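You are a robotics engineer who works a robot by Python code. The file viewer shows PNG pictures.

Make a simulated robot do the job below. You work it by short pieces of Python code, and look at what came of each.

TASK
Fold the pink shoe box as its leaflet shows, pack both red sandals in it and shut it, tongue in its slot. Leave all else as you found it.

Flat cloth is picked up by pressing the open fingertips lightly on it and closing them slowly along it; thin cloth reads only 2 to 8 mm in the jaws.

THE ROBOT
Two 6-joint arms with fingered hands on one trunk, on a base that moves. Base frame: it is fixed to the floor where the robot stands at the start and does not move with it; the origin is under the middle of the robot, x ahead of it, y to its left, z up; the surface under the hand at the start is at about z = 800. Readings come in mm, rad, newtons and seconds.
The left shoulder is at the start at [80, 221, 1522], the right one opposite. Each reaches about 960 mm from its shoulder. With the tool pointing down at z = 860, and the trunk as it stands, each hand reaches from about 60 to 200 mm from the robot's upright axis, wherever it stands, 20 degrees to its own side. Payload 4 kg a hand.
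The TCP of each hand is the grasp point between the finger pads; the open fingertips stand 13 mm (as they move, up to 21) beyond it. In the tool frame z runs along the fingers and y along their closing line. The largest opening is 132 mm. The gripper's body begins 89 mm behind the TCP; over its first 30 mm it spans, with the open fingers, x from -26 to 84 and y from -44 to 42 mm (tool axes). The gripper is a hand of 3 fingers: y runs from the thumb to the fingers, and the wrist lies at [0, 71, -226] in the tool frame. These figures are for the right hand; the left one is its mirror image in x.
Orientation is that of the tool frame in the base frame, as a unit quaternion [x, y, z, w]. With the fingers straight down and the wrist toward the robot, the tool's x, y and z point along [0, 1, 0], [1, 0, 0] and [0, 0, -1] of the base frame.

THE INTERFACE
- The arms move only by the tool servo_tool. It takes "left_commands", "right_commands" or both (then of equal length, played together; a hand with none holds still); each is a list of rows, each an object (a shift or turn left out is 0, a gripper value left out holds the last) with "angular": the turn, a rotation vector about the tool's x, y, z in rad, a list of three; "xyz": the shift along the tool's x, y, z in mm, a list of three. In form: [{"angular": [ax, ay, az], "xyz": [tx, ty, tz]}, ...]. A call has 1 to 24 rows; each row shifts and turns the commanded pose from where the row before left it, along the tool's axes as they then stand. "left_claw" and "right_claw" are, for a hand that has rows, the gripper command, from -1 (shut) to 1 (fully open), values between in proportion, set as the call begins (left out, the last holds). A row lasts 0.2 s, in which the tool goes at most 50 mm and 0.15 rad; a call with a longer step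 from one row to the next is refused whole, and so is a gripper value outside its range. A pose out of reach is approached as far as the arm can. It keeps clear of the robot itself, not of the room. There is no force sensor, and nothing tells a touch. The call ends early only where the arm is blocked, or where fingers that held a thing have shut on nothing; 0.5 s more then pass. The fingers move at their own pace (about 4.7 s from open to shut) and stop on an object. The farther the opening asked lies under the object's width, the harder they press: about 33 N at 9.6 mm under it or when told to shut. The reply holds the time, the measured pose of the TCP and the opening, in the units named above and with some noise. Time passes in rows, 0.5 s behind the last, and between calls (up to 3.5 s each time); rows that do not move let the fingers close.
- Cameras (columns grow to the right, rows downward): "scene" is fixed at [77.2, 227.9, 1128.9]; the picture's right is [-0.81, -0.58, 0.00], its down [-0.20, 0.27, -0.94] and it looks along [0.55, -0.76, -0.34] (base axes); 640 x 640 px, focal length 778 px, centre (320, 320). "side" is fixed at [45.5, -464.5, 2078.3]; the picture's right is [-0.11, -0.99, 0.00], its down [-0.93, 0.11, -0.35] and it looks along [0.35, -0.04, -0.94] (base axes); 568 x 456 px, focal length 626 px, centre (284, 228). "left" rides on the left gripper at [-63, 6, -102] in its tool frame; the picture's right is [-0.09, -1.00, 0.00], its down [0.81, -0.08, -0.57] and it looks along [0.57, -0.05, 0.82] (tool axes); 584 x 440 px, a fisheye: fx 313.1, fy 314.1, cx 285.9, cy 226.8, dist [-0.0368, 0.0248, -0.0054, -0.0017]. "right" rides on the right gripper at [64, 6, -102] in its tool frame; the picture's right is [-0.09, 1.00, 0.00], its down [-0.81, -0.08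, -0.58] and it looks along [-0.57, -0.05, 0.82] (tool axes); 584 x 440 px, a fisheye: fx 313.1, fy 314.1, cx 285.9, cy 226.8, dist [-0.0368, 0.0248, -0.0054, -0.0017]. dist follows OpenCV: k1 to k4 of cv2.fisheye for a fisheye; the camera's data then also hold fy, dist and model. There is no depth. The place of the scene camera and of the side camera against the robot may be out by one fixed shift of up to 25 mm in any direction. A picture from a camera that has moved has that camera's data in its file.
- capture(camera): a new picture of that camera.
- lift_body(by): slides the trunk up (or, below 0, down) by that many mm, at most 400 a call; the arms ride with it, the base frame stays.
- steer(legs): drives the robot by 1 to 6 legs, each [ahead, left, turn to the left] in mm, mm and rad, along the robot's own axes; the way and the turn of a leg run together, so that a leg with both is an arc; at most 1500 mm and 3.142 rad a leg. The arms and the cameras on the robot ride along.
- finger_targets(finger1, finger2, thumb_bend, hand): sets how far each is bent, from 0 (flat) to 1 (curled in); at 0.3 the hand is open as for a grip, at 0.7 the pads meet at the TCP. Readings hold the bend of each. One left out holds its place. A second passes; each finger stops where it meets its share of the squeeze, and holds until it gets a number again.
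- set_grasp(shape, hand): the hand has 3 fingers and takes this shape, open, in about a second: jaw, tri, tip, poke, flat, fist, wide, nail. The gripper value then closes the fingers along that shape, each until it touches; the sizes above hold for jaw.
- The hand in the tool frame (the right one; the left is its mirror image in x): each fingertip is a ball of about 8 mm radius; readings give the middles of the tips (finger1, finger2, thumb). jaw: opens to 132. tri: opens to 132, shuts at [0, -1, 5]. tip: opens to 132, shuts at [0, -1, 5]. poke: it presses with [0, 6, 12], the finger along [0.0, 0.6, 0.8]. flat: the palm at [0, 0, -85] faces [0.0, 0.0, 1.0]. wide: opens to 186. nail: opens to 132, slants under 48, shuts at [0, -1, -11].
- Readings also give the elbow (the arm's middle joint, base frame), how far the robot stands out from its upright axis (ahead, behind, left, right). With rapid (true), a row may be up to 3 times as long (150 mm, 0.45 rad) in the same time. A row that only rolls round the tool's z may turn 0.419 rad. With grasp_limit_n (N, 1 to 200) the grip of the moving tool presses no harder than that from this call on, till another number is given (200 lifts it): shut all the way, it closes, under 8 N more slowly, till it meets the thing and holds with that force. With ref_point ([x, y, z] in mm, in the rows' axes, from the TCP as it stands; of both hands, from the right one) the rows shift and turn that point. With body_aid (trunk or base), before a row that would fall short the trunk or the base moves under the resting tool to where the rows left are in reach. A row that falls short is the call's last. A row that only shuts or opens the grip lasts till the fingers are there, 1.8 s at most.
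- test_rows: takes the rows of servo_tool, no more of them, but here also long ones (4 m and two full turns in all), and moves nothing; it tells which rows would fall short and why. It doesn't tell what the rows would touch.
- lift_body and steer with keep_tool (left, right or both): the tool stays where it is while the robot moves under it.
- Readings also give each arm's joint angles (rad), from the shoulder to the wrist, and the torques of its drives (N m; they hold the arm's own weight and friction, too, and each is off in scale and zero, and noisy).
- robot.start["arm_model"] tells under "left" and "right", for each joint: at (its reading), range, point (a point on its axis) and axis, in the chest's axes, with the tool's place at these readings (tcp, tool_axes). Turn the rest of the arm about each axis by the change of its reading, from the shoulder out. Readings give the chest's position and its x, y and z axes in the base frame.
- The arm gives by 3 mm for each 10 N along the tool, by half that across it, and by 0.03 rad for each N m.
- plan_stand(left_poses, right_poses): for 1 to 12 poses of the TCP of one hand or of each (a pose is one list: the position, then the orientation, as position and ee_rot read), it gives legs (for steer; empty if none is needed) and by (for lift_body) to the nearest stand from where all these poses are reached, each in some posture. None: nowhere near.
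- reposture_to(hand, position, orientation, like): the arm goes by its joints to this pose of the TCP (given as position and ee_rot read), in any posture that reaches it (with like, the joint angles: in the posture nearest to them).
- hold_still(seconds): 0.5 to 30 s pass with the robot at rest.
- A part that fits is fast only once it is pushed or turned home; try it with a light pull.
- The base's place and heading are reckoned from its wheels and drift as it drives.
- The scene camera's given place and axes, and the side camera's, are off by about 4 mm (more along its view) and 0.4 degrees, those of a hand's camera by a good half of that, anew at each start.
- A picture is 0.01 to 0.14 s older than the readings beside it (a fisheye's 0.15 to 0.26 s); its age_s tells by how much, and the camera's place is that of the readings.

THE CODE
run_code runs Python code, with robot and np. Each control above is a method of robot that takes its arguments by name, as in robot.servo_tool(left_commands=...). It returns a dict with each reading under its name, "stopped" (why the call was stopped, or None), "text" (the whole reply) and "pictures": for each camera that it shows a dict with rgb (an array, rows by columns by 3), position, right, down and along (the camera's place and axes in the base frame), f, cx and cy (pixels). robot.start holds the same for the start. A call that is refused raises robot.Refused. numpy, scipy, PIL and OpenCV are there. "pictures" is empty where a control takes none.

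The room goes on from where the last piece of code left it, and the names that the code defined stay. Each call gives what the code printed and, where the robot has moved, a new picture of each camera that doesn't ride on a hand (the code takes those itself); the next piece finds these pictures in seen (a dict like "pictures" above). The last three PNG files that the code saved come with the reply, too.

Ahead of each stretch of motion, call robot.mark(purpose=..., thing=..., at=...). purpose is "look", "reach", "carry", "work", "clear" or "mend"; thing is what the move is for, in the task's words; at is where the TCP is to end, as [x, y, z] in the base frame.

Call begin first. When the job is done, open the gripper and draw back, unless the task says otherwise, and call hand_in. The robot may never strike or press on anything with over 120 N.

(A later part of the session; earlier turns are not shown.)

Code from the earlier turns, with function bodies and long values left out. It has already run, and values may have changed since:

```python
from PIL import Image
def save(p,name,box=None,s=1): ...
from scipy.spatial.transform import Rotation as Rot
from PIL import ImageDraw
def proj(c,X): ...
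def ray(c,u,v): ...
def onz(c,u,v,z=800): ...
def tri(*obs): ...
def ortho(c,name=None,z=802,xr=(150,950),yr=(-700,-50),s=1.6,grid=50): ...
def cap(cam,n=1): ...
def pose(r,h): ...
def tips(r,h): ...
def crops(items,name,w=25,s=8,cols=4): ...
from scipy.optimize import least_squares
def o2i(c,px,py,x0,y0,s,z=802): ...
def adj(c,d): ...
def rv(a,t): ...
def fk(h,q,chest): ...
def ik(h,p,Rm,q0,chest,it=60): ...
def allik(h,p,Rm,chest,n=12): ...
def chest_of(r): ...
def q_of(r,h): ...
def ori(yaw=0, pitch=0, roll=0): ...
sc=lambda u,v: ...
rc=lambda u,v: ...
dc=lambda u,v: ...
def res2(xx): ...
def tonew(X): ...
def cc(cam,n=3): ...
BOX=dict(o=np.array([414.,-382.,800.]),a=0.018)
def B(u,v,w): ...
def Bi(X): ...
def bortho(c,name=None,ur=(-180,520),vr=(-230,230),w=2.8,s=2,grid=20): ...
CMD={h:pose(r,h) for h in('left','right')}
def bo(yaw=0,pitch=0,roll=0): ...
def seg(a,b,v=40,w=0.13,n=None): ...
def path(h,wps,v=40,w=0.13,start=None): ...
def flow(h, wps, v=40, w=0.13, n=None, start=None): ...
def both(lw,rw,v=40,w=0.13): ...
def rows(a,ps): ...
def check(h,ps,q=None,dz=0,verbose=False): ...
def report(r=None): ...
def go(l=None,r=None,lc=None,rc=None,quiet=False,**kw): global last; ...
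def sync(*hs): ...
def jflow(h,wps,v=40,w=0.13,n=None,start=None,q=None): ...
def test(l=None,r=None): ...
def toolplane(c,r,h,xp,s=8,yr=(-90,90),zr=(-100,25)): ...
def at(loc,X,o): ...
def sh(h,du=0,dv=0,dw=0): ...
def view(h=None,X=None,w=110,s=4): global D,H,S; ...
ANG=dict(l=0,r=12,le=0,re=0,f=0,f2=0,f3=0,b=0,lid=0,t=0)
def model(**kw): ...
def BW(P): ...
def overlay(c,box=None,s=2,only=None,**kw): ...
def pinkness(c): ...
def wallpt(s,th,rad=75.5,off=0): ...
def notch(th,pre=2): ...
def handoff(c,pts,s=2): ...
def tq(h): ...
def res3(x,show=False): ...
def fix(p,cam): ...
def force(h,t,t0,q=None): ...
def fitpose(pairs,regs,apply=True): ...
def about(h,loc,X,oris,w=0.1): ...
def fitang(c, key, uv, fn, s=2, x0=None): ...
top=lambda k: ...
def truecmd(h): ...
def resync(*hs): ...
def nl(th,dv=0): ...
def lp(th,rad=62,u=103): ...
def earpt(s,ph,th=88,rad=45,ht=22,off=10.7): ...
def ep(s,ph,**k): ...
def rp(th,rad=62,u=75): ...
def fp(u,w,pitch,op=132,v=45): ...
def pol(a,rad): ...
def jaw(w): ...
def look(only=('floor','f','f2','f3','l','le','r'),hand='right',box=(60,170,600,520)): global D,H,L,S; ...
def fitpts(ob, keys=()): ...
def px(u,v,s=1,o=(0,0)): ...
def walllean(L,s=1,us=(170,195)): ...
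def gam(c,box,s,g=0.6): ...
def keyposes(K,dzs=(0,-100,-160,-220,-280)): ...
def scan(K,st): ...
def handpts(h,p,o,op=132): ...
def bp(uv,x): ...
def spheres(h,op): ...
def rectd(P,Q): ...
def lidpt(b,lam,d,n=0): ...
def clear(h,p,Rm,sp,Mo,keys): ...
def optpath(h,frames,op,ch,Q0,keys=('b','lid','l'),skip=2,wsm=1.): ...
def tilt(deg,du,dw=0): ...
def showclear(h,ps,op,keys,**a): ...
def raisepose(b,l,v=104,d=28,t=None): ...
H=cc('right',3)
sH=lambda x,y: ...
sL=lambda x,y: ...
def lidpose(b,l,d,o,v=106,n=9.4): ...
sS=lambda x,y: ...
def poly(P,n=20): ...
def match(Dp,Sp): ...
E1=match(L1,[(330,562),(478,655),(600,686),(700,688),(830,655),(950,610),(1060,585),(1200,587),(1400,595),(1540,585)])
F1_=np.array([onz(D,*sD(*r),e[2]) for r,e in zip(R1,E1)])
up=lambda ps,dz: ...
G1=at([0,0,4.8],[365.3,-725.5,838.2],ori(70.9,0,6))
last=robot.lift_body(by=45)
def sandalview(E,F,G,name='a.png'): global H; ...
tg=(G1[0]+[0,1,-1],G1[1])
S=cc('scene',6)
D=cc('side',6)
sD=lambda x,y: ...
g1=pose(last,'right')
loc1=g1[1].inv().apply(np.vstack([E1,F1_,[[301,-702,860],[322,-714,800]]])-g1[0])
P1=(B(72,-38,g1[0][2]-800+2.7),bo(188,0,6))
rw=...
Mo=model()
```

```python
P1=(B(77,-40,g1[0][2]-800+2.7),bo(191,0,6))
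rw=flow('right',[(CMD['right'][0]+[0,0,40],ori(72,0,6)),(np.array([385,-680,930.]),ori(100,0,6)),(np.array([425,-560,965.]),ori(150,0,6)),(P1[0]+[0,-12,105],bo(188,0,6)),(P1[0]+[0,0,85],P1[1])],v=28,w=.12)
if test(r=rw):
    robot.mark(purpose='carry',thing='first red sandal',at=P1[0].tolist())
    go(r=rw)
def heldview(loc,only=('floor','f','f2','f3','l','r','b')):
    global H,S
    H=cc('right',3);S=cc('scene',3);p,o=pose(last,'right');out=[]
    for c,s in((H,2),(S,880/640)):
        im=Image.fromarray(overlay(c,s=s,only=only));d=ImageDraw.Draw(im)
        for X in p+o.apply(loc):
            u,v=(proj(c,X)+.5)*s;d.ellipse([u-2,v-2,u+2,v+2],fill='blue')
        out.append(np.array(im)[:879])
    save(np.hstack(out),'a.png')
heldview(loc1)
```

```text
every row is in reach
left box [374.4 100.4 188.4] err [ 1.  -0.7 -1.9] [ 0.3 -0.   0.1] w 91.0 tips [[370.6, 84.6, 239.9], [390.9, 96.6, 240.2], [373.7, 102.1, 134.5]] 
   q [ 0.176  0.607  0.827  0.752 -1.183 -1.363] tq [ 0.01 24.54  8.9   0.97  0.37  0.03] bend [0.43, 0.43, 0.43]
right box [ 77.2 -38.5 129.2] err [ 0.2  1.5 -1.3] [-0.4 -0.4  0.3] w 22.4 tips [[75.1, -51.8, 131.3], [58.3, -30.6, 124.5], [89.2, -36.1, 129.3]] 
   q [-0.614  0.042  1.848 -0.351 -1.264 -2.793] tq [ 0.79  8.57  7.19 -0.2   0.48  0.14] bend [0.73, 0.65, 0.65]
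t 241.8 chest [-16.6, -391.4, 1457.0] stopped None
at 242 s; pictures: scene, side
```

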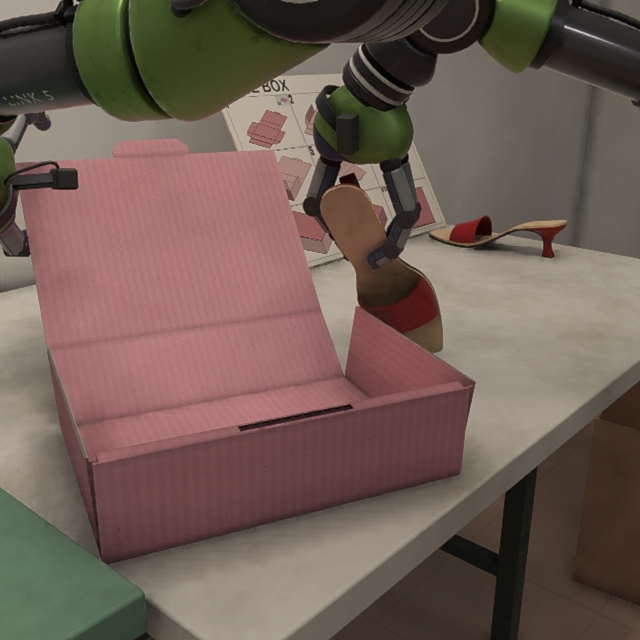

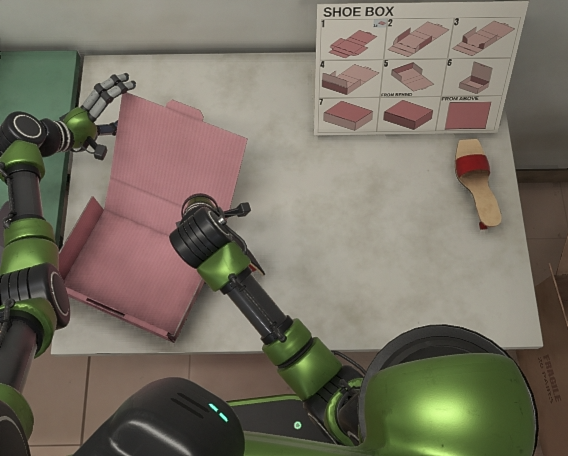

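```python
S=cc('scene',6);D=cc('side',6);H=cc('right',3);L=cc('left',3)
print(last['right_fingertips'])
save(gam(S,(270,90,490,400),4.4,.75),'a.png');save(gam(D,(30,70,300,360),4.5,.8),'b.png');save(np.hstack([gam(H,(0,0,584,440),1.6,.8),gam(L,(0,0,584,440),1.6,.8)]),'c.png')
```

```text
[[12.8, 4.6, -0.7], [-11.9, 17.0, 3.3], [0.0, -12.3, 0.0]]
at 242 s; pictures: a.png, b.png, c.png
```

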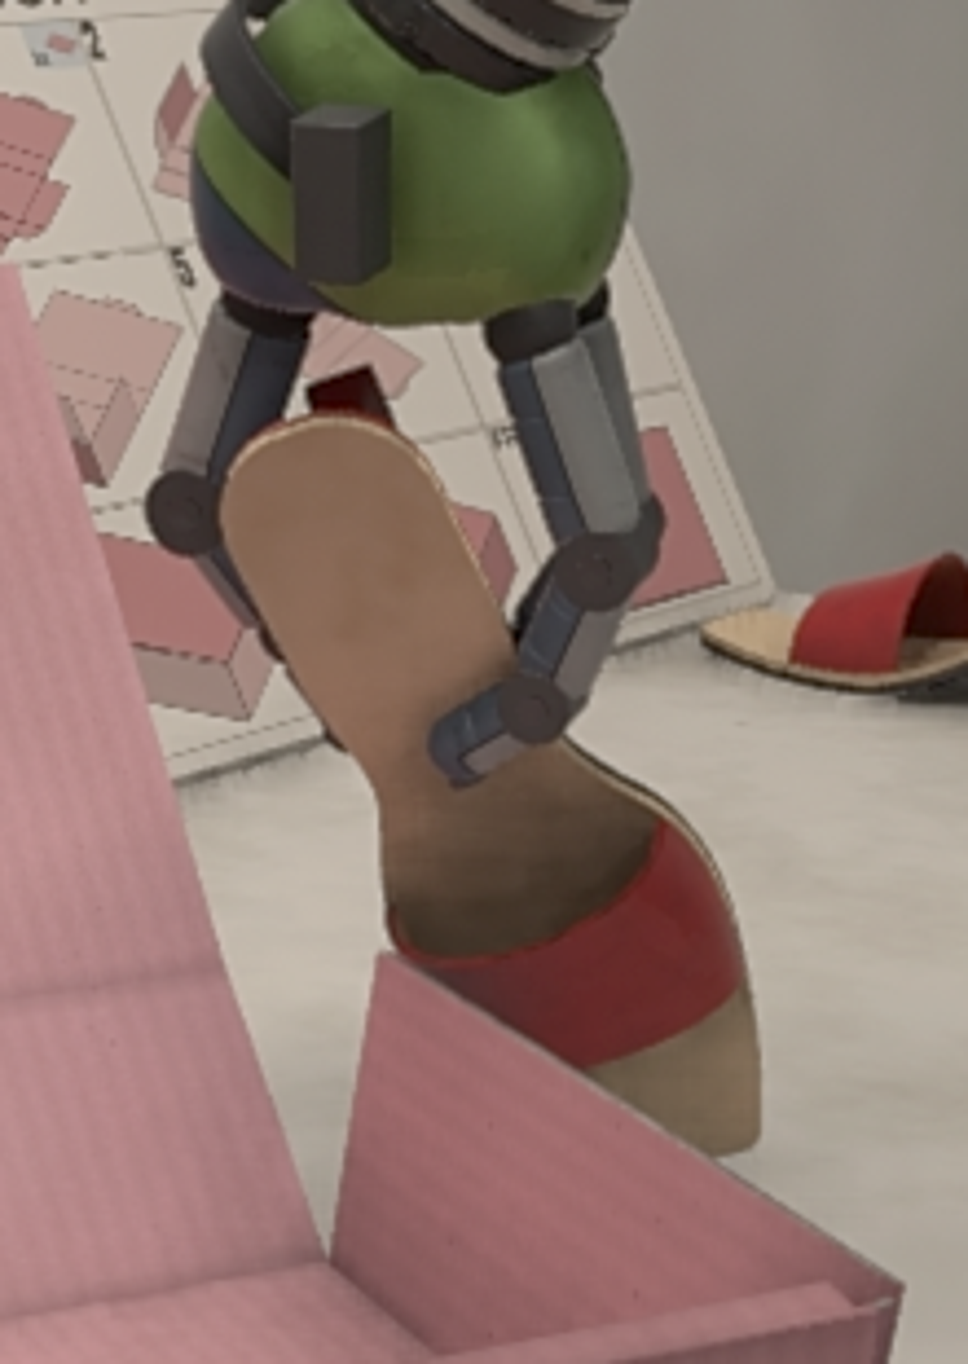

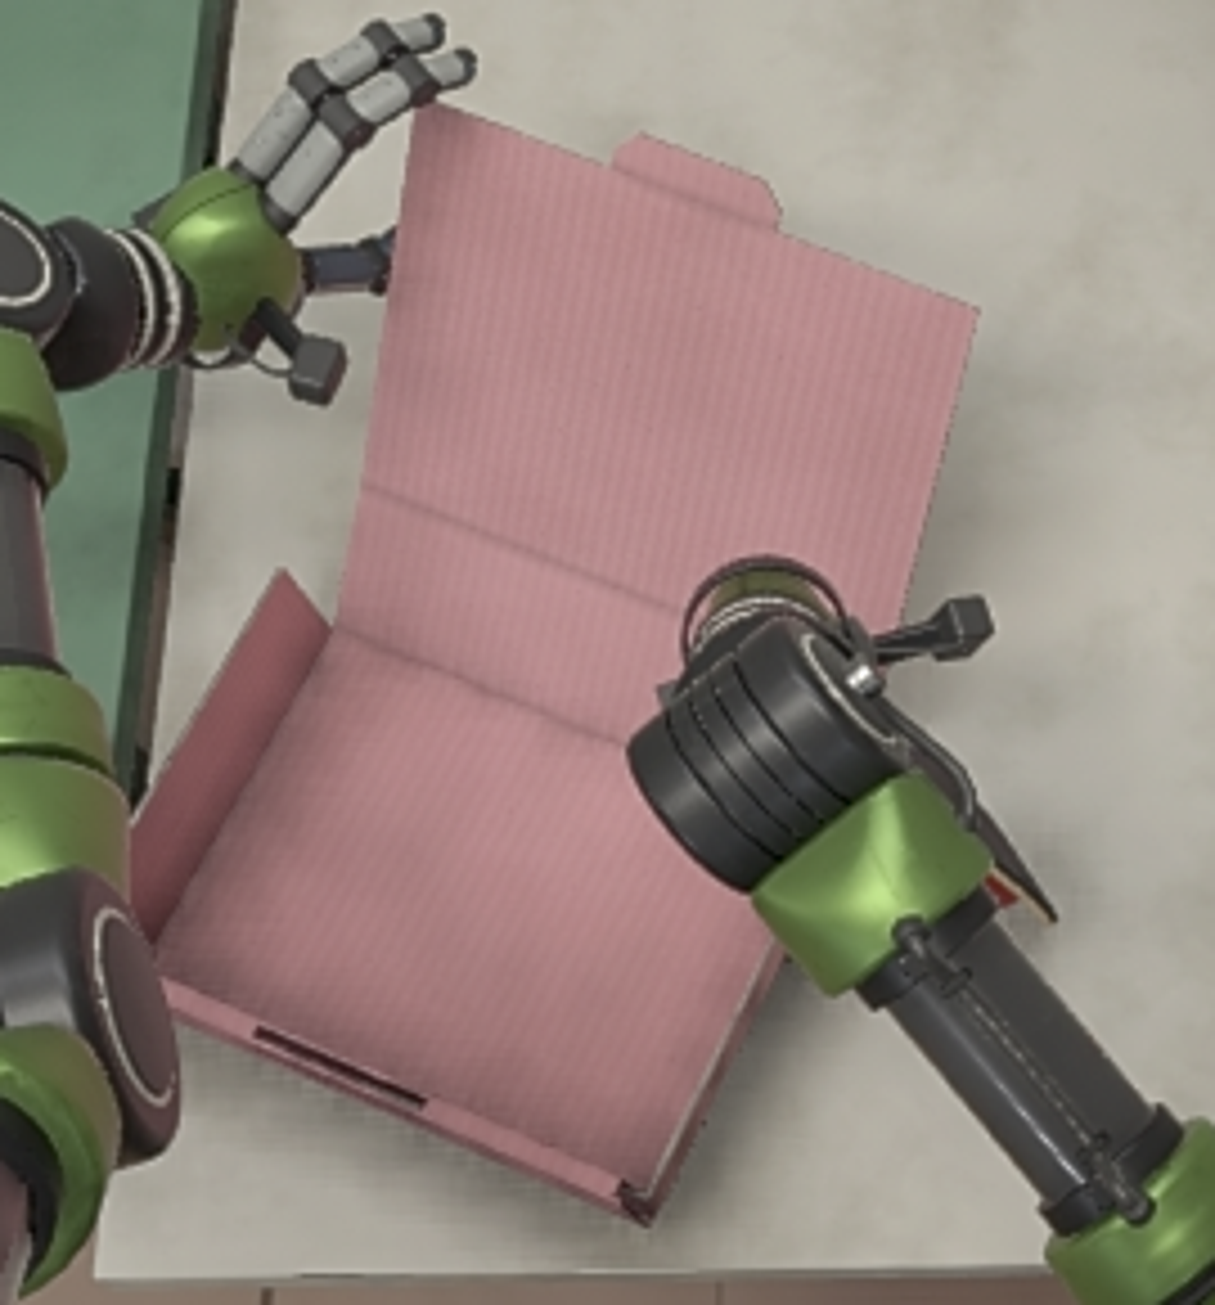

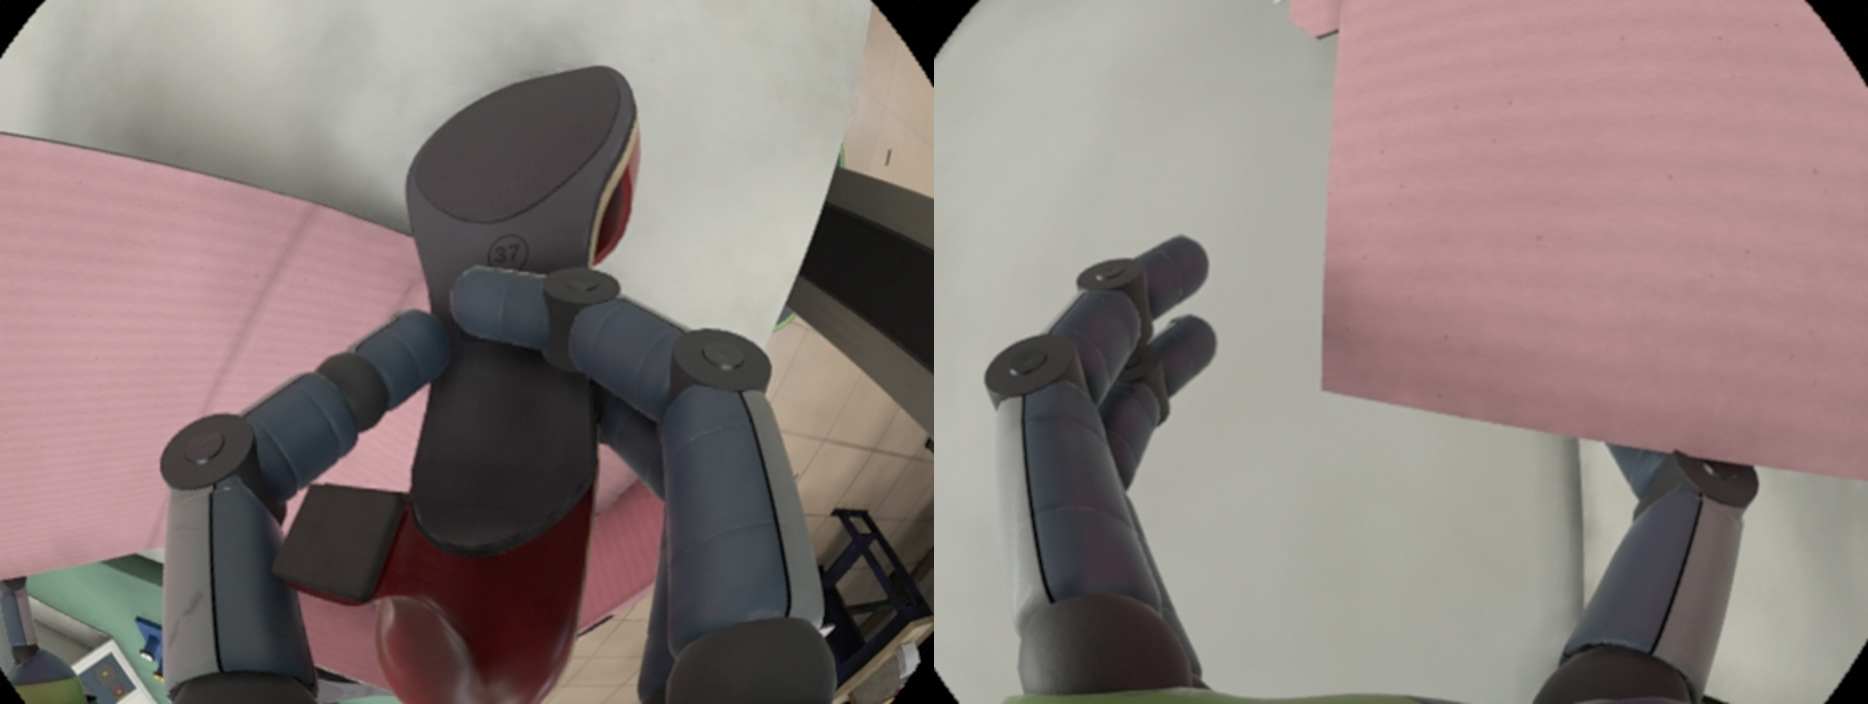

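```python
sS=lambda x,y:(270+x/4.4-.5,90+y/4.4-.5);sD=lambda x,y:(30+x/4.5-.5,70+y/4.5-.5)
R01=Rot.from_euler('z',-19.1,degrees=True);O1=np.array([301.2,-703.4,800.]);sl=lambda X:R01.inv().apply(np.array(X,float)-O1)
EL,ER=sl(E1),sl(F1_);HB=np.array([0,0,60.]);HT=sl([321.7,-714.2,800]);HT[1]=0;print(EL.round(0).tolist(),ER.round(0).tolist(),HT)
def fit6(ob,p0,R0):
    f=lambda x:np.concatenate([proj(c,x[:3]+(Rot.from_rotvec(x[3:]/100)*R0).apply(X))-uv for c,uv,X in ob])
    so=least_squares(f,np.r_[p0,0,0,0]);print('res',so.fun.round(1));return so.x[:3],Rot.from_rotvec(so.x[3:]/100)*R0
R0=Rot.align_vectors([[0,0,-1],[-.55,.8,0]],[[1,0,0],[0,0,1]])[0]
SP=fit6([(S,sS(762,1145),EL[0]),(S,sS(748,985),EL[1]),(S,sS(665,822),EL[2]),(S,sS(392,912),ER[2]),(S,sS(295,422),HB),(H,sH(343,543),HT),(H,sH(612,68),EL[0]-[0,0,6]),(D,sD(1055,920),EL[0])],[470,-390,1000],R0)
print(SP[0],SP[1].as_matrix().T.round(2));print((SP[0]+SP[1].apply(np.vstack([EL[:3],ER[:3],HB,HT]))).round(0))
BOX2=dict(BOX);BOX['o']=np.array([350,-230,800.]);BOX['a']=-.45
fitpts([(D,sD(282,567),lambda m:m['l'][2]),(D,sD(982,309),lambda m:m['lid'][2]),(D,sD(362,486),lambda m:m['lid'][0]),(D,sD(333,628),(200,136,2.7)),(D,sD(655,1226),(0,-138,1.4)),(S,(103,562),(0,138,1.4)),(S,(460,473),(0,-138,1.4)),(S,(273,151),lambda m:m['lid'][2]),(S,sS(380,953),lambda m:m['r'][2]),(S,sS(905,1288),lambda m:m['r'][3]),(L,sL(1323,390),lambda m:m['lid'][1])],('b','lid','l','r'))
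p,o=pose(last,'right');SinH=(o.inv().apply(SP[0]-p),o.inv()*SP[1]);print('tips in sandal frame',SP[1].inv().apply(tips(last,'right')-SP[0]).round(0))
```

```text
[[227.0, 20.0, 10.0], [184.0, 32.0, 8.0], [134.0, 30.0, 13.0], [109.0, 21.0, 25.0], [91.0, 20.0, 36.0], [75.0, 22.0, 43.0], [62.0, 23.0, 48.0], [48.0, 24.0, 51.0], [32.0, 23.0, 55.0], [14.0, 22.0, 58.0]] [[230.0, -21.0, 10.0], [185.0, -34.0, 8.0], [138.0, -37.0, 13.0], [112.0, -29.0, 25.0], [93.0, -22.0, 36.0], [78.0, -21.0, 43.0], [65.0, -22.0, 48.0], [51.0, -23.0, 51.0], [35.0, -22.0, 55.0], [16.0, -21.0, 58.0]] [22.905  0.     0.   ]
res [-0.1 -1.1  0.5 -1.4  1.1 -1.4  0.9  0.8 -0.9  0.4  0.3 -0.3 -2.2  0.3 -2.6  3. ]
[ 479.486 -389.673 1016.783] [[-0.23 -0.38 -0.9 ]
 [-0.85 -0.37  0.37]
 [-0.47  0.85 -0.24]]
[[ 405. -474.  818.]
 [ 406. -464.  862.]
 [ 417. -440.  905.]
 [ 439. -460.  801.]
 [ 462. -440.  836.]
 [ 473. -417.  876.]
 [ 451. -339. 1003.]
 [ 474. -398.  996.]]
[ 361.11 -165.8   -51.81   45.04    2.47   86.7    81.58] res [ 0.3 -0.7  0.4  0.1 -0.  -0.   0.7  0.   0.2  0.3  0.1  1.6 -0.3 -0.6 -0.1  0.1  0.8 -0.3 -0.7 -0.4 -0.1 -0. ]
tips in sandal frame [[ 90.  -5.  12.]
 [ 92.  -1.  40.]
 [ 82. -24.  20.]]
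at 242 s; pictures: none, as the robot has not moved
```

```python
BOX3=dict(BOX)
def frame(x,z):
    z=np.array(z,float);z/=np.linalg.norm(z);x=np.array(x,float);x-=(x@z)*z;x/=np.linalg.norm(x);return Rot.from_matrix(np.c_[x,np.cross(z,x),z])
def mul(a,b): return (a[0]+a[1].apply(b[0]),a[1]*b[1])
def inv(a): return (-a[1].inv().apply(a[0]),a[1].inv())
def grip(sign,pitch=0,roll=0,x=158,y=-2,z=13): return at([0,0,4.8],[x,y,z],ori(90*sign,pitch,roll))
ch=chest_of(last)
for zs in((-.45,.85,0),(-.4,.82,.4),(-.3,.7,.65),(-.1,.9,.4)):
    Rs=frame([0,0,-1],zs);SPh=(np.array([450,-450,1000.])-Rs.apply([158,0,13]),Rs)
    rp=mul(SPh,inv(SinH));lp=mul(SPh,grip(-1,-10))
    print(zs,rp[0].round(0),round(np.degrees((rp[1]*o.inv()).magnitude())),[q for q in allik('right',*rp,ch,6) if q[4]<0],[q for q in allik('left',*lp,ch,6) if q[4]<0])
pw=(B(100,140,57),bo(-90,0));print(pw[0],allik('left',*pw,ch,6),allik('left',*up(pw,55),ch,6))
BOX.update(BOX2);pw2=(B(100,140,57),bo(-90,0));print(allik('left',*pw2,ch,6),allik('left',*up(pw2,55),ch,6))
for dl in(0,6):
    Rs=Rot.from_euler('z',-90+dl+1.5,degrees=True);SPp=(B(74,-44,2.7)-Rs.apply([158,-2,0]),Rs);pp=mul(SPp,grip(-1,-10));print(allik('left',*pp,ch,6),allik('left',*up(pp,100),ch,6),showclear('left',pp,82,('f3','f2','r'))[0])
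BOX.update(BOX3)
```

```text
(-0.45, 0.85, 0) [ 456. -435. 1072.] 26 [array([-0.35, -0.11,  2.33,  0.05, -1.18, -2.93])] [array([-0.18, -0.16,  1.61,  1.59, -1.43, -0.13])]
(-0.4, 0.82, 0.4) [ 470. -462. 1070.] 44 [array([-0.03, -0.07,  2.22,  0.53, -1.23, -2.92])] [array([-0.21, -0.14,  1.86,  1.2 , -1.53,  0.4 ])]
(-0.3, 0.7, 0.65) [ 477. -481. 1061.] 59 [array([ 0.13, -0.06,  2.09,  0.8 , -1.22, -2.89])] [array([-0.28, -0.03,  1.93,  0.99, -1.72,  0.7 ])]
(-0.1, 0.9, 0.4) [ 464. -468. 1070.] 50 [array([-0.16, -0.19,  2.34,  0.11, -1.1 , -2.51])] [array([-0.15,  0.06,  1.66,  1.24, -1.9 ,  0.25])]
[517.321 -93.696 857.   ] [array([ 0.03,  0.11,  1.55, -0.61, -1.3 , -2.07]), array([0.03, 0.11, 1.55, 2.54, 1.3 , 1.07])] [array([ 0.03,  0.12,  1.7 , -0.59, -1.44, -2.16]), array([0.03, 0.12, 1.7 , 2.55, 1.44, 0.98])]
[array([-0.28,  0.15,  1.51, -0.69, -1.83, -1.39])] [array([-0.28,  0.16,  1.66, -0.72, -1.95, -1.5 ]), array([-0.28,  0.16,  1.66,  2.42,  1.95,  1.64])]
[array([-0.57,  0.15,  1.42, -0.31, -1.15, -2.48]), array([-0.57,  0.15,  1.42,  2.83,  1.15,  0.66])] [array([-0.57,  0.16,  1.7 , -0.29, -1.42, -2.57]), array([-0.57,  0.16,  1.7 ,  2.85,  1.42,  0.57])] {'f3': (5, 18), 'f2': (7, 20), 'r': (74, 8), 'table': (0, 0), 'green': (295, 24)}
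[array([-0.57,  0.16,  1.41, -0.36, -1.18, -2.36]), array([-0.57,  0.16,  1.41,  2.78,  1.18,  0.78])] [array([-0.57,  0.17,  1.69, -0.33, -1.45, -2.47]), array([-0.57,  0.17,  1.69,  2.81,  1.45,  0.68])] {'f3': (4, 18), 'f2': (6, 20), 'r': (69, 8), 'table': (0, 0), 'green': (295, 24)}
at 242 s; pictures: none, as the robot has not moved
```

```python
l1=path('left',[sh('left',du=-15,dv=55,dw=-18)],v=20)
pw=(B(100,140.3,58),bo(-90,0))
lw=l1+jflow('left',[(B(190,185,175),bo(-75,-35)),up(pw,60)],start=l1[-1],v=35)+[up(pw,40)]
check('left',lw);print([min(v[0] for k,v in showclear('left',ps,op,('b','lid','l'))[0].items()) for ps,op in zip(lw,np.maximum(40,90-5*np.arange(len(lw))))])
rw=path('right',[(CMD['right'][0]+[0,-12,30],CMD['right'][1])],v=6)
if test(lw,rw):
    robot.mark(purpose='mend',thing='pink shoe box and first red sandal',at=pw[0].tolist())
    go(lw,rw,lc=40)
    look(only=('floor','b','lid','l','r','f'),box=(0,120,540,580))
```

```text
left 19 bad [] 
  min [ 0.03  0.12  0.22 -0.59 -1.71 -2.17] max [ 0.26  0.9   1.72  0.88 -1.02 -1.44] end [ 0.03  0.12  1.67 -0.59 -1.4  -2.14] step [0.05 0.16 0.34 0.12 0.1  0.17]
[11, 20, 25, 27, 19, 14, 20, 33, 50, 69, 82, 84, 93, 91, 73, 54, 40, 35, 22]
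every row is in reach
left box [100.  142.   99.5] err [0.8 1.5 1.5] [0.1 0.1 0. ] w 39.7 tips [[88.5, 113.4, 95.0], [111.6, 113.5, 93.5], [100.3, 170.9, 96.1]] 
   q [ 0.044  0.112  1.684 -0.588 -1.407 -2.152] tq [ 0.04 14.18  9.24 -0.7   0.47  0.05] bend [0.58, 0.58, 0.58]
right box [ 207.2 -165.2  159.6] err [ 0.4 -0.6 -0.9] [-0.1 -0.6  0.1] w 15.2 tips [[213.9, -175.2, 161.5], [189.7, -164.9, 155.2], [212.4, -160.0, 161.0]] 
   q [-0.579  0.045  1.934 -0.319 -1.335 -2.85 ] tq [-0.08  9.06  8.05 -0.35  0.61  0.06] bend [0.74, 0.68, 0.67]
t 246.9 chest [-17.1, -392.2, 1457.4] stopped None
at 247 s; pictures: scene, side, a.png, b.png
```

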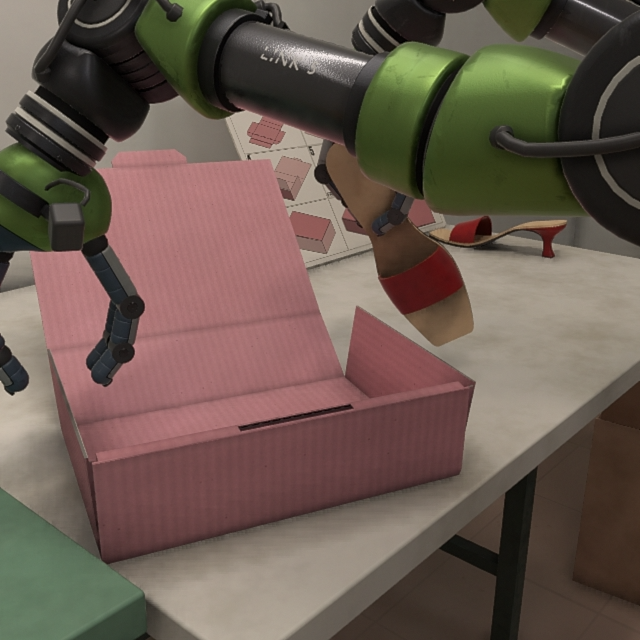

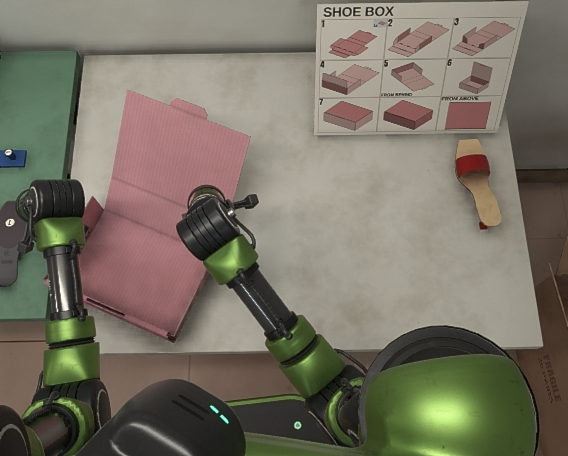

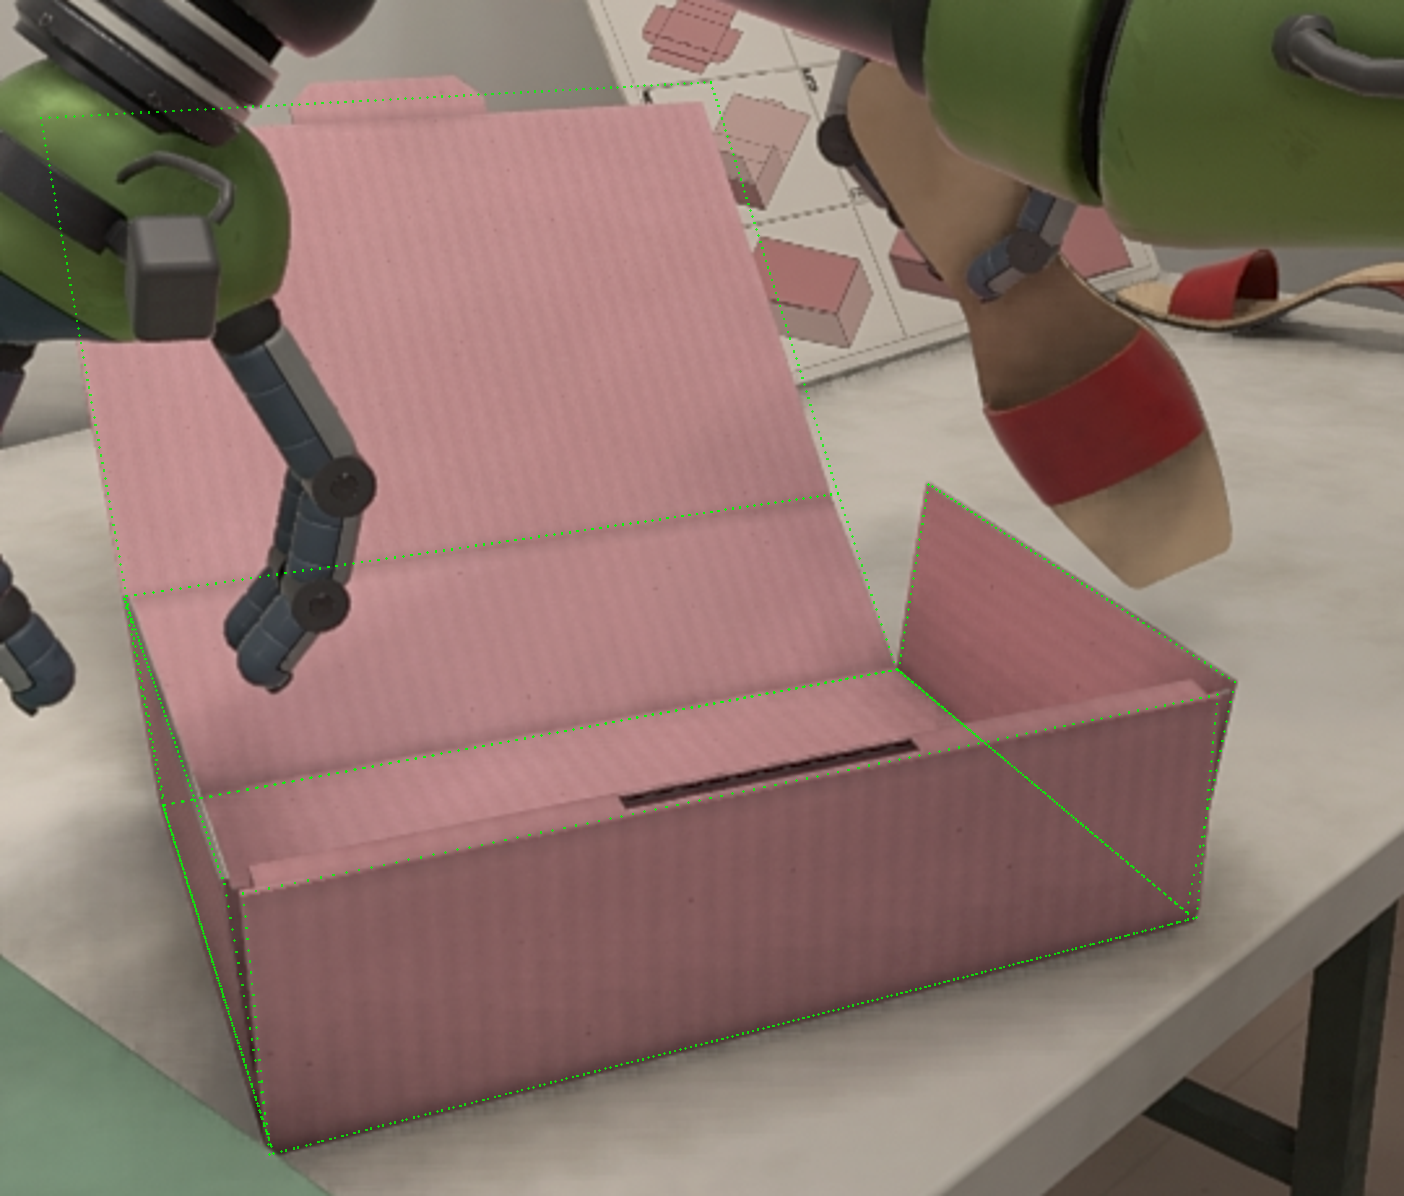

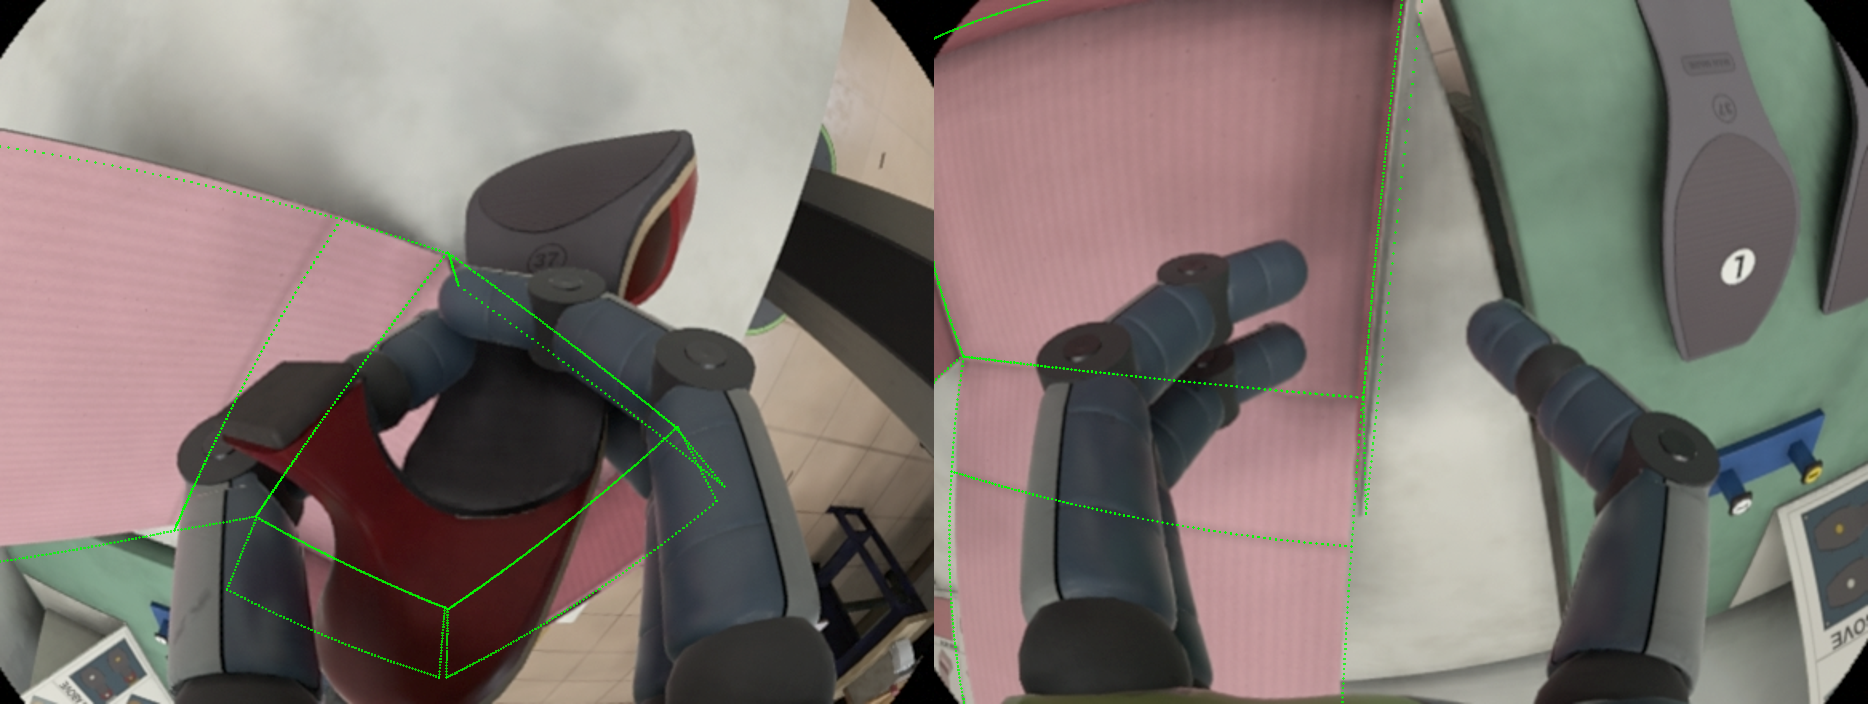

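```python
go(l=path('left',[(B(100,139,56),pw[1])],v=9),lc=20,quiet=True)
go(l=[CMD['left']],lc=0)
print(last['right_fingertips'])
S=cc('scene',6);D=cc('side',6);H=cc('right',3);L=cc('left',3)
save(gam(S,(290,90,510,370),4.4,.75),'a.png');save(gam(D,(160,170,300,310),6,.8),'b.png');save(np.hstack([gam(H,(0,0,584,440),1.6,.8),gam(L,(0,0,584,440),1.6,.8)]),'c.png')
```

```text
left box [100.6 139.7  56.7] err [0.9 0.3 0.7] [ 0.   0.1 -0.1] w 0.0 tips [[88.7, 133.8, 52.0], [112.7, 133.2, 51.4], [101.3, 146.8, 54.0]] 
   q [ 0.038  0.105  1.566 -0.604 -1.306 -2.075] tq [ 0.58 15.04  8.6  -0.84  0.54  0.03] bend [0.71, 0.71, 0.72]
right box [ 207.2 -165.2  159.6] err [ 0.4 -0.6 -0.9] [-0.1 -0.6  0.1] w 15.2 tips [[213.9, -175.2, 161.5], [189.7, -164.9, 155.2], [212.4, -160.0, 161.0]] 
   q [-0.579  0.045  1.934 -0.319 -1.335 -2.85 ] tq [ 0.07  9.25  7.9  -0.31  0.65  0.06] bend [0.74, 0.68, 0.67]
t 249.9 chest [-17.1, -392.1, 1457.4] stopped None
[[12.1, 1.7, -0.6], [-12.3, 12.8, 3.0], [-0.2, -7.4, -1.4]]
at 250 s; pictures: scene, side, a.png, b.png, c.png
```

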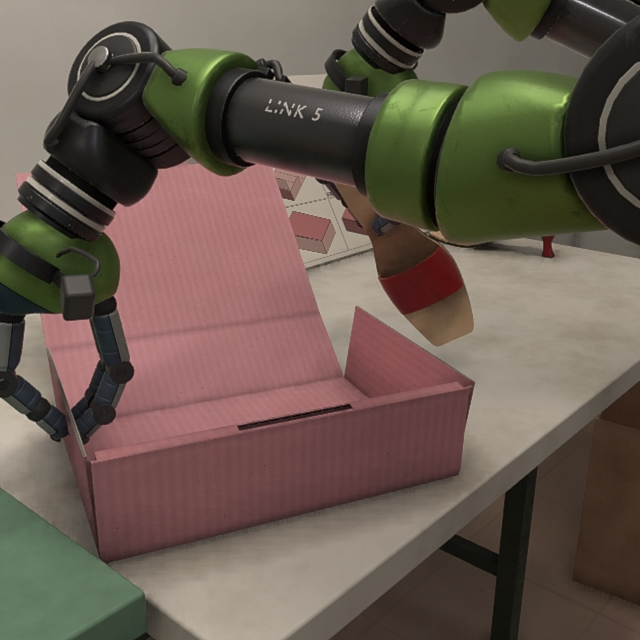

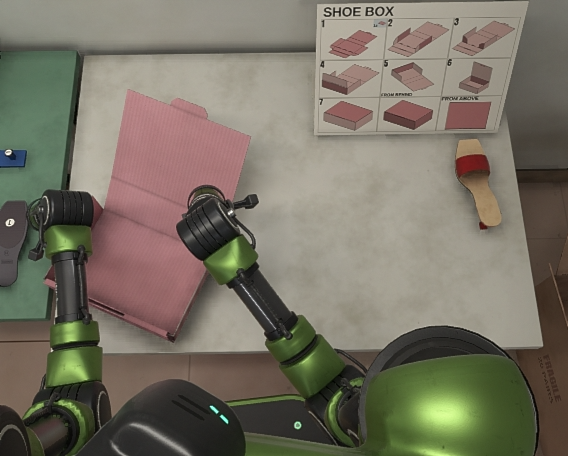

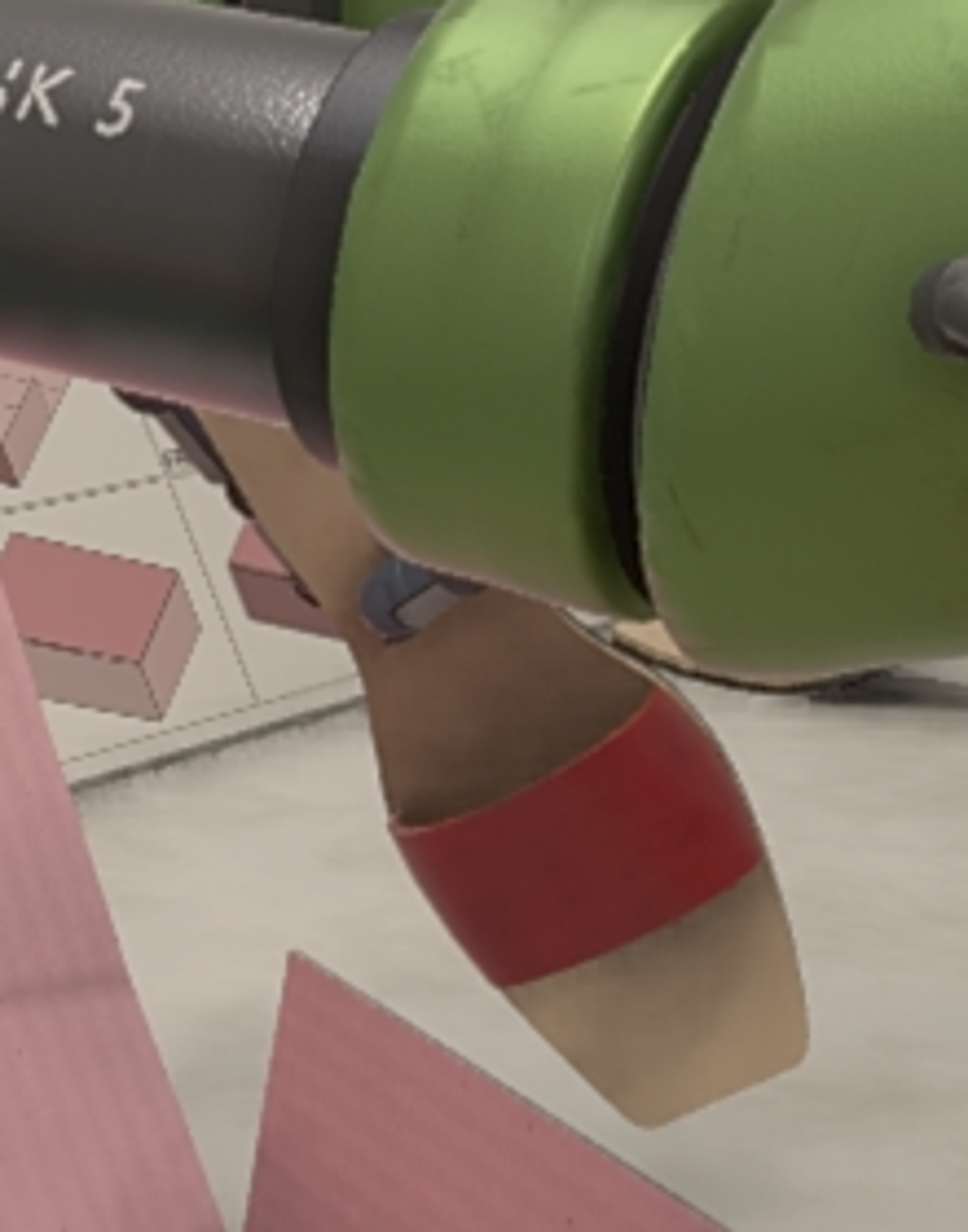

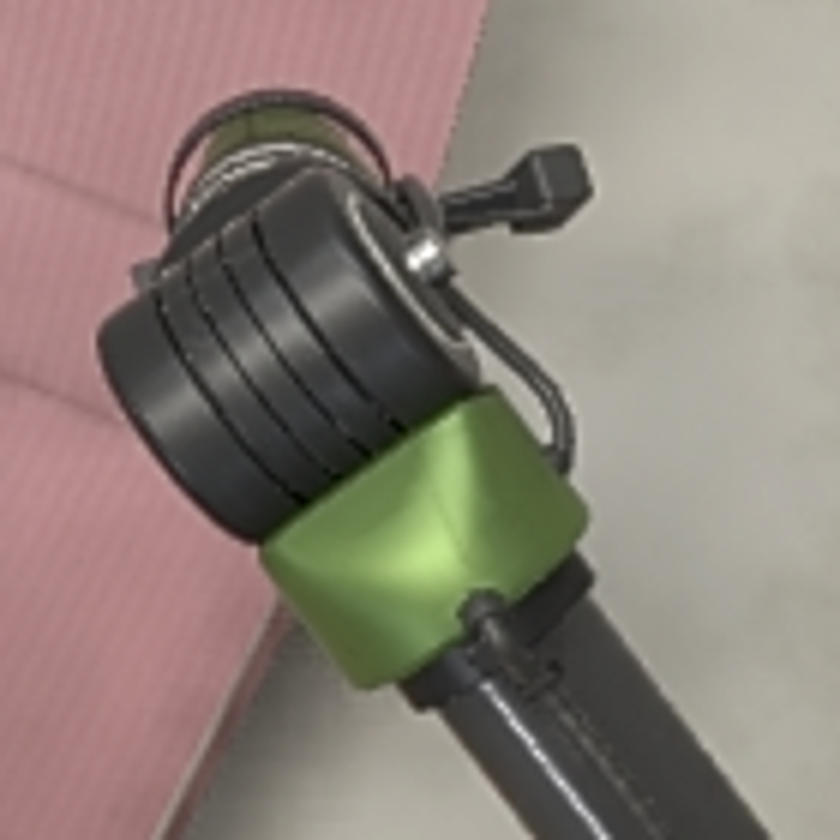

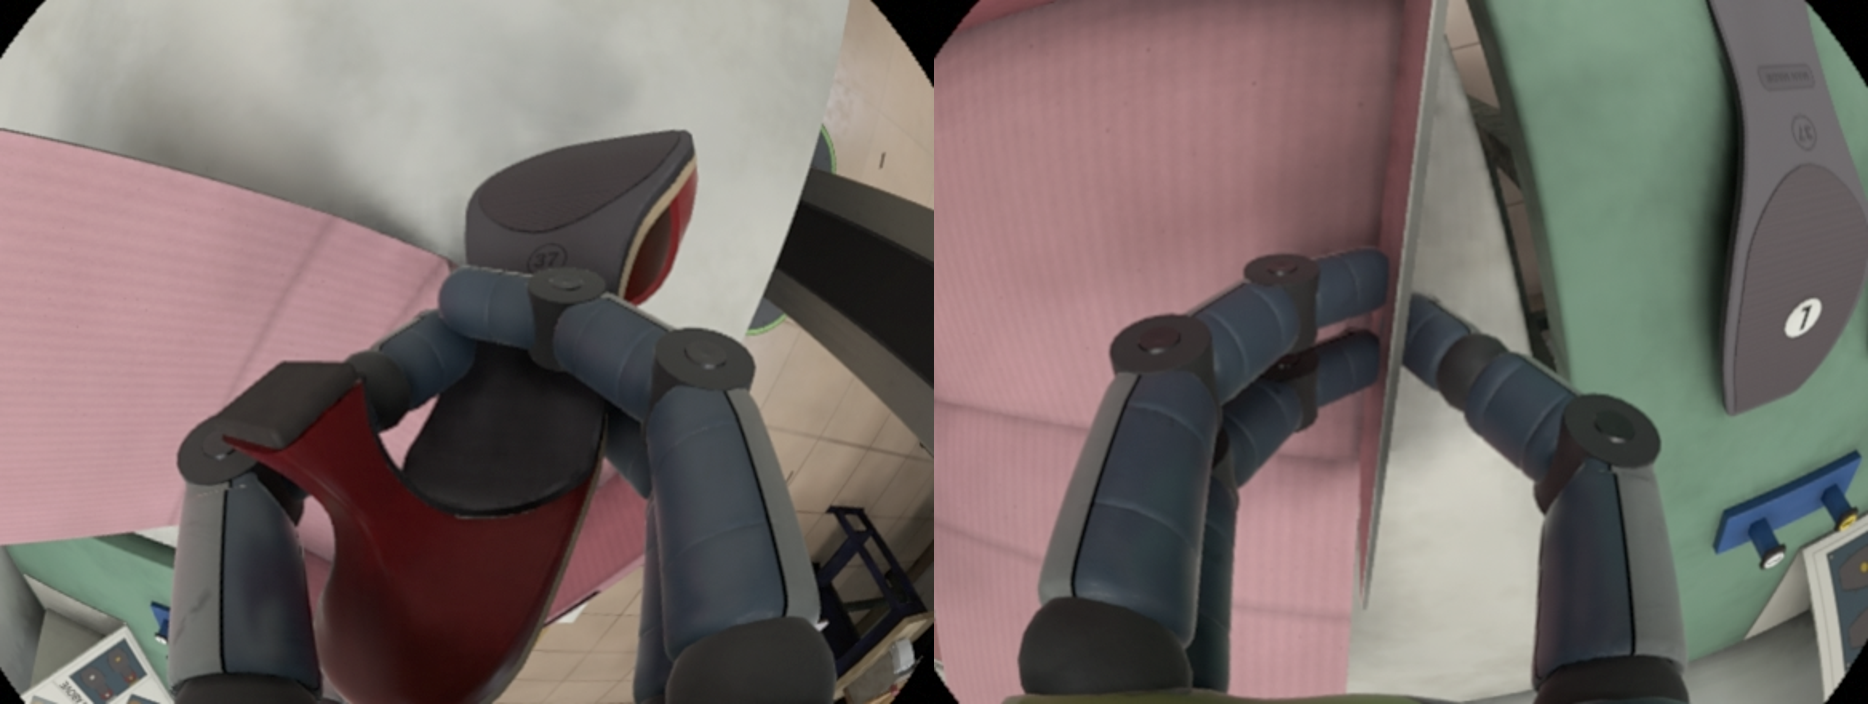

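```python
sS=lambda x,y:(290+x/4.4-.5,90+y/4.4-.5)
SP=fit6([(S,sS(808,1065),EL[0]),(S,sS(645,1133),ER[0]),(S,sS(763,862),EL[1]),(S,sS(503,990),ER[1]),(S,sS(660,685),EL[2]),(S,sS(388,820),ER[2]),(H,sH(288,402),HT),(H,sH(686,131),EL[0]-[0,0,6])],*SP)
print(SP[0],SP[1].as_matrix().T.round(2))
p,o=pose(last,'right');SinH=mul(inv((p,o)),SP);print('tips in sandal frame',SP[1].inv().apply(tips(last,'right')-SP[0]).round(0))
SPTS=np.vstack([EL,ER,HB,HT,[135,-3,56],[184,-1,36]])
Rs=frame([-.25,0,-1],(-.38,.87,.3));SPh=(np.array([450,-465,995.])-Rs.apply([158,0,13]),Rs)
rp=mul(SPh,inv(SinH));lp=mul(SPh,grip(-1,-3));print(rp[0],np.degrees((rp[1]*o.inv()).magnitude()),allik('left',*lp,ch,6),(SPh[0]+Rs.apply(SPTS))[:,2].min())
rw=flow('right',[rp],v=14,w=.07);check('right',rw)
Lb=mul(inv((BOX3['o'],Rot.from_euler('z',BOX3['a']))),CMD['left'])
oT=np.array([385,-362,800.]);aT=0.01
ts=(1-np.cos(np.linspace(0,np.pi,15)[1:]))/2
lw=[CMD['left']]*5+[mul((BOX3['o']+(oT-BOX3['o'])*t+[0,0,1.5*np.sin(np.pi*t)**.5],Rot.from_euler('z',BOX3['a']+(aT-BOX3['a'])*t)),Lb) for t in np.clip(ts,0,1-1e-9)];check('left',lw)
def handgap(pl,pr,ol,orr):
    a,b=spheres('left',ol),spheres('right',orr);A=pl[0]+pl[1].apply(a[:,:3]);Bq=pr[0]+pr[1].apply(b[:,:3]);return round((np.linalg.norm(A[:,None]-Bq[None],axis=2)-a[:,3:]-b[:,3]).min())
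print(handgap(lw[-1],rp,0,10),handgap(lp,rp,100,60))
```

```text
res [-0.4 -3.2  1.5 -0.4  0.9  0.8  1.7 -0.3 -1.3 -0.6  2.1  1.5  0.2 -0.1 -3.9  1.7]
[ 496.463 -422.386 1035.503] [[-0.47 -0.21 -0.86]
 [-0.8  -0.31  0.51]
 [-0.38  0.93 -0.02]]
tips in sandal frame [[ 81.  -8.  14.]
 [ 89.  -5.  39.]
 [ 75. -18.  25.]]
[ 481.267 -462.331 1068.215] 25.75212230992868 [array([-0.18, -0.06,  1.66,  1.46, -1.61,  0.39])] 923.1069472132747
right 9 bad [] 
  min [-0.53 -0.03  1.97 -0.26 -1.33 -2.97] max [-0.22  0.04  2.26  0.17 -1.27 -2.87] end [-0.22 -0.03  2.26  0.17 -1.27 -2.97] step [0.04 0.01 0.05 0.06 0.01 0.01]
left 19 bad [] 
  min [-0.28  0.11  1.48 -0.7  -1.82 -2.06] max [ 0.03  0.17  1.55 -0.61 -1.3  -1.39] end [-0.28  0.17  1.48 -0.69 -1.82 -1.39] step [0.03 0.01 0.01 0.02 0.06 0.07]
94 49
at 250 s; pictures: none, as the robot has not moved
```

```python
Rs=frame([-.25,0,-1],(-.3,.9,.3));SPh=(np.array([450,-465,995.])-Rs.apply([158,0,13]),Rs);rp=mul(SPh,inv(SinH))
rw=flow('right',[rp],v=14,w=.07);check('right',rw)
if test(lw,rw):
    robot.mark(purpose='mend',thing='pink shoe box, slid back into place',at=lw[-1][0].tolist())
    go(lw,rw)
    BOX['o']=oT.copy();BOX['a']=aT;ANG.update(b=43,lid=2)
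    look(only=('floor','b','lid','l','r','f'),box=(60,100,600,520))
```

```text
right 9 bad [] 
  min [-0.54 -0.03  1.97 -0.27 -1.33 -2.88] max [-0.24  0.04  2.27  0.07 -1.27 -2.86] end [-0.24 -0.03  2.27  0.07 -1.27 -2.88] step [0.04 0.01 0.05 0.05 0.01 0.  ]
every row is in reach
left box [134.7  14.1  55.7] err [ 1.5  1.8 -0.3] [0.2 0.  0.2] w 0.0 tips [[127.4, 3.0, 51.0], [148.3, 14.8, 50.4], [131.6, 20.6, 53.0]] 
   q [-0.278  0.157  1.494 -0.691 -1.819 -1.396] tq [-0.03 15.08  7.65 -0.77  0.13 -0.02] bend [0.71, 0.71, 0.73]
right box [ 251.2 -200.2  267.2] err [-1.8  0.8 -0.7] [-0.2 -0.2  0.1] w 15.1 tips [[256.9, -210.6, 264.2], [233.5, -197.2, 263.7], [257.0, -196.5, 270.3]] 
   q [-0.264 -0.042  2.285  0.049 -1.271 -2.868] tq [0.18 7.15 7.22 0.13 1.06 0.16] bend [0.74, 0.68, 0.67]
t 254.2 chest [-16.9, -392.8, 1456.8] stopped None
at 254 s; pictures: scene, side, a.png, b.png
```

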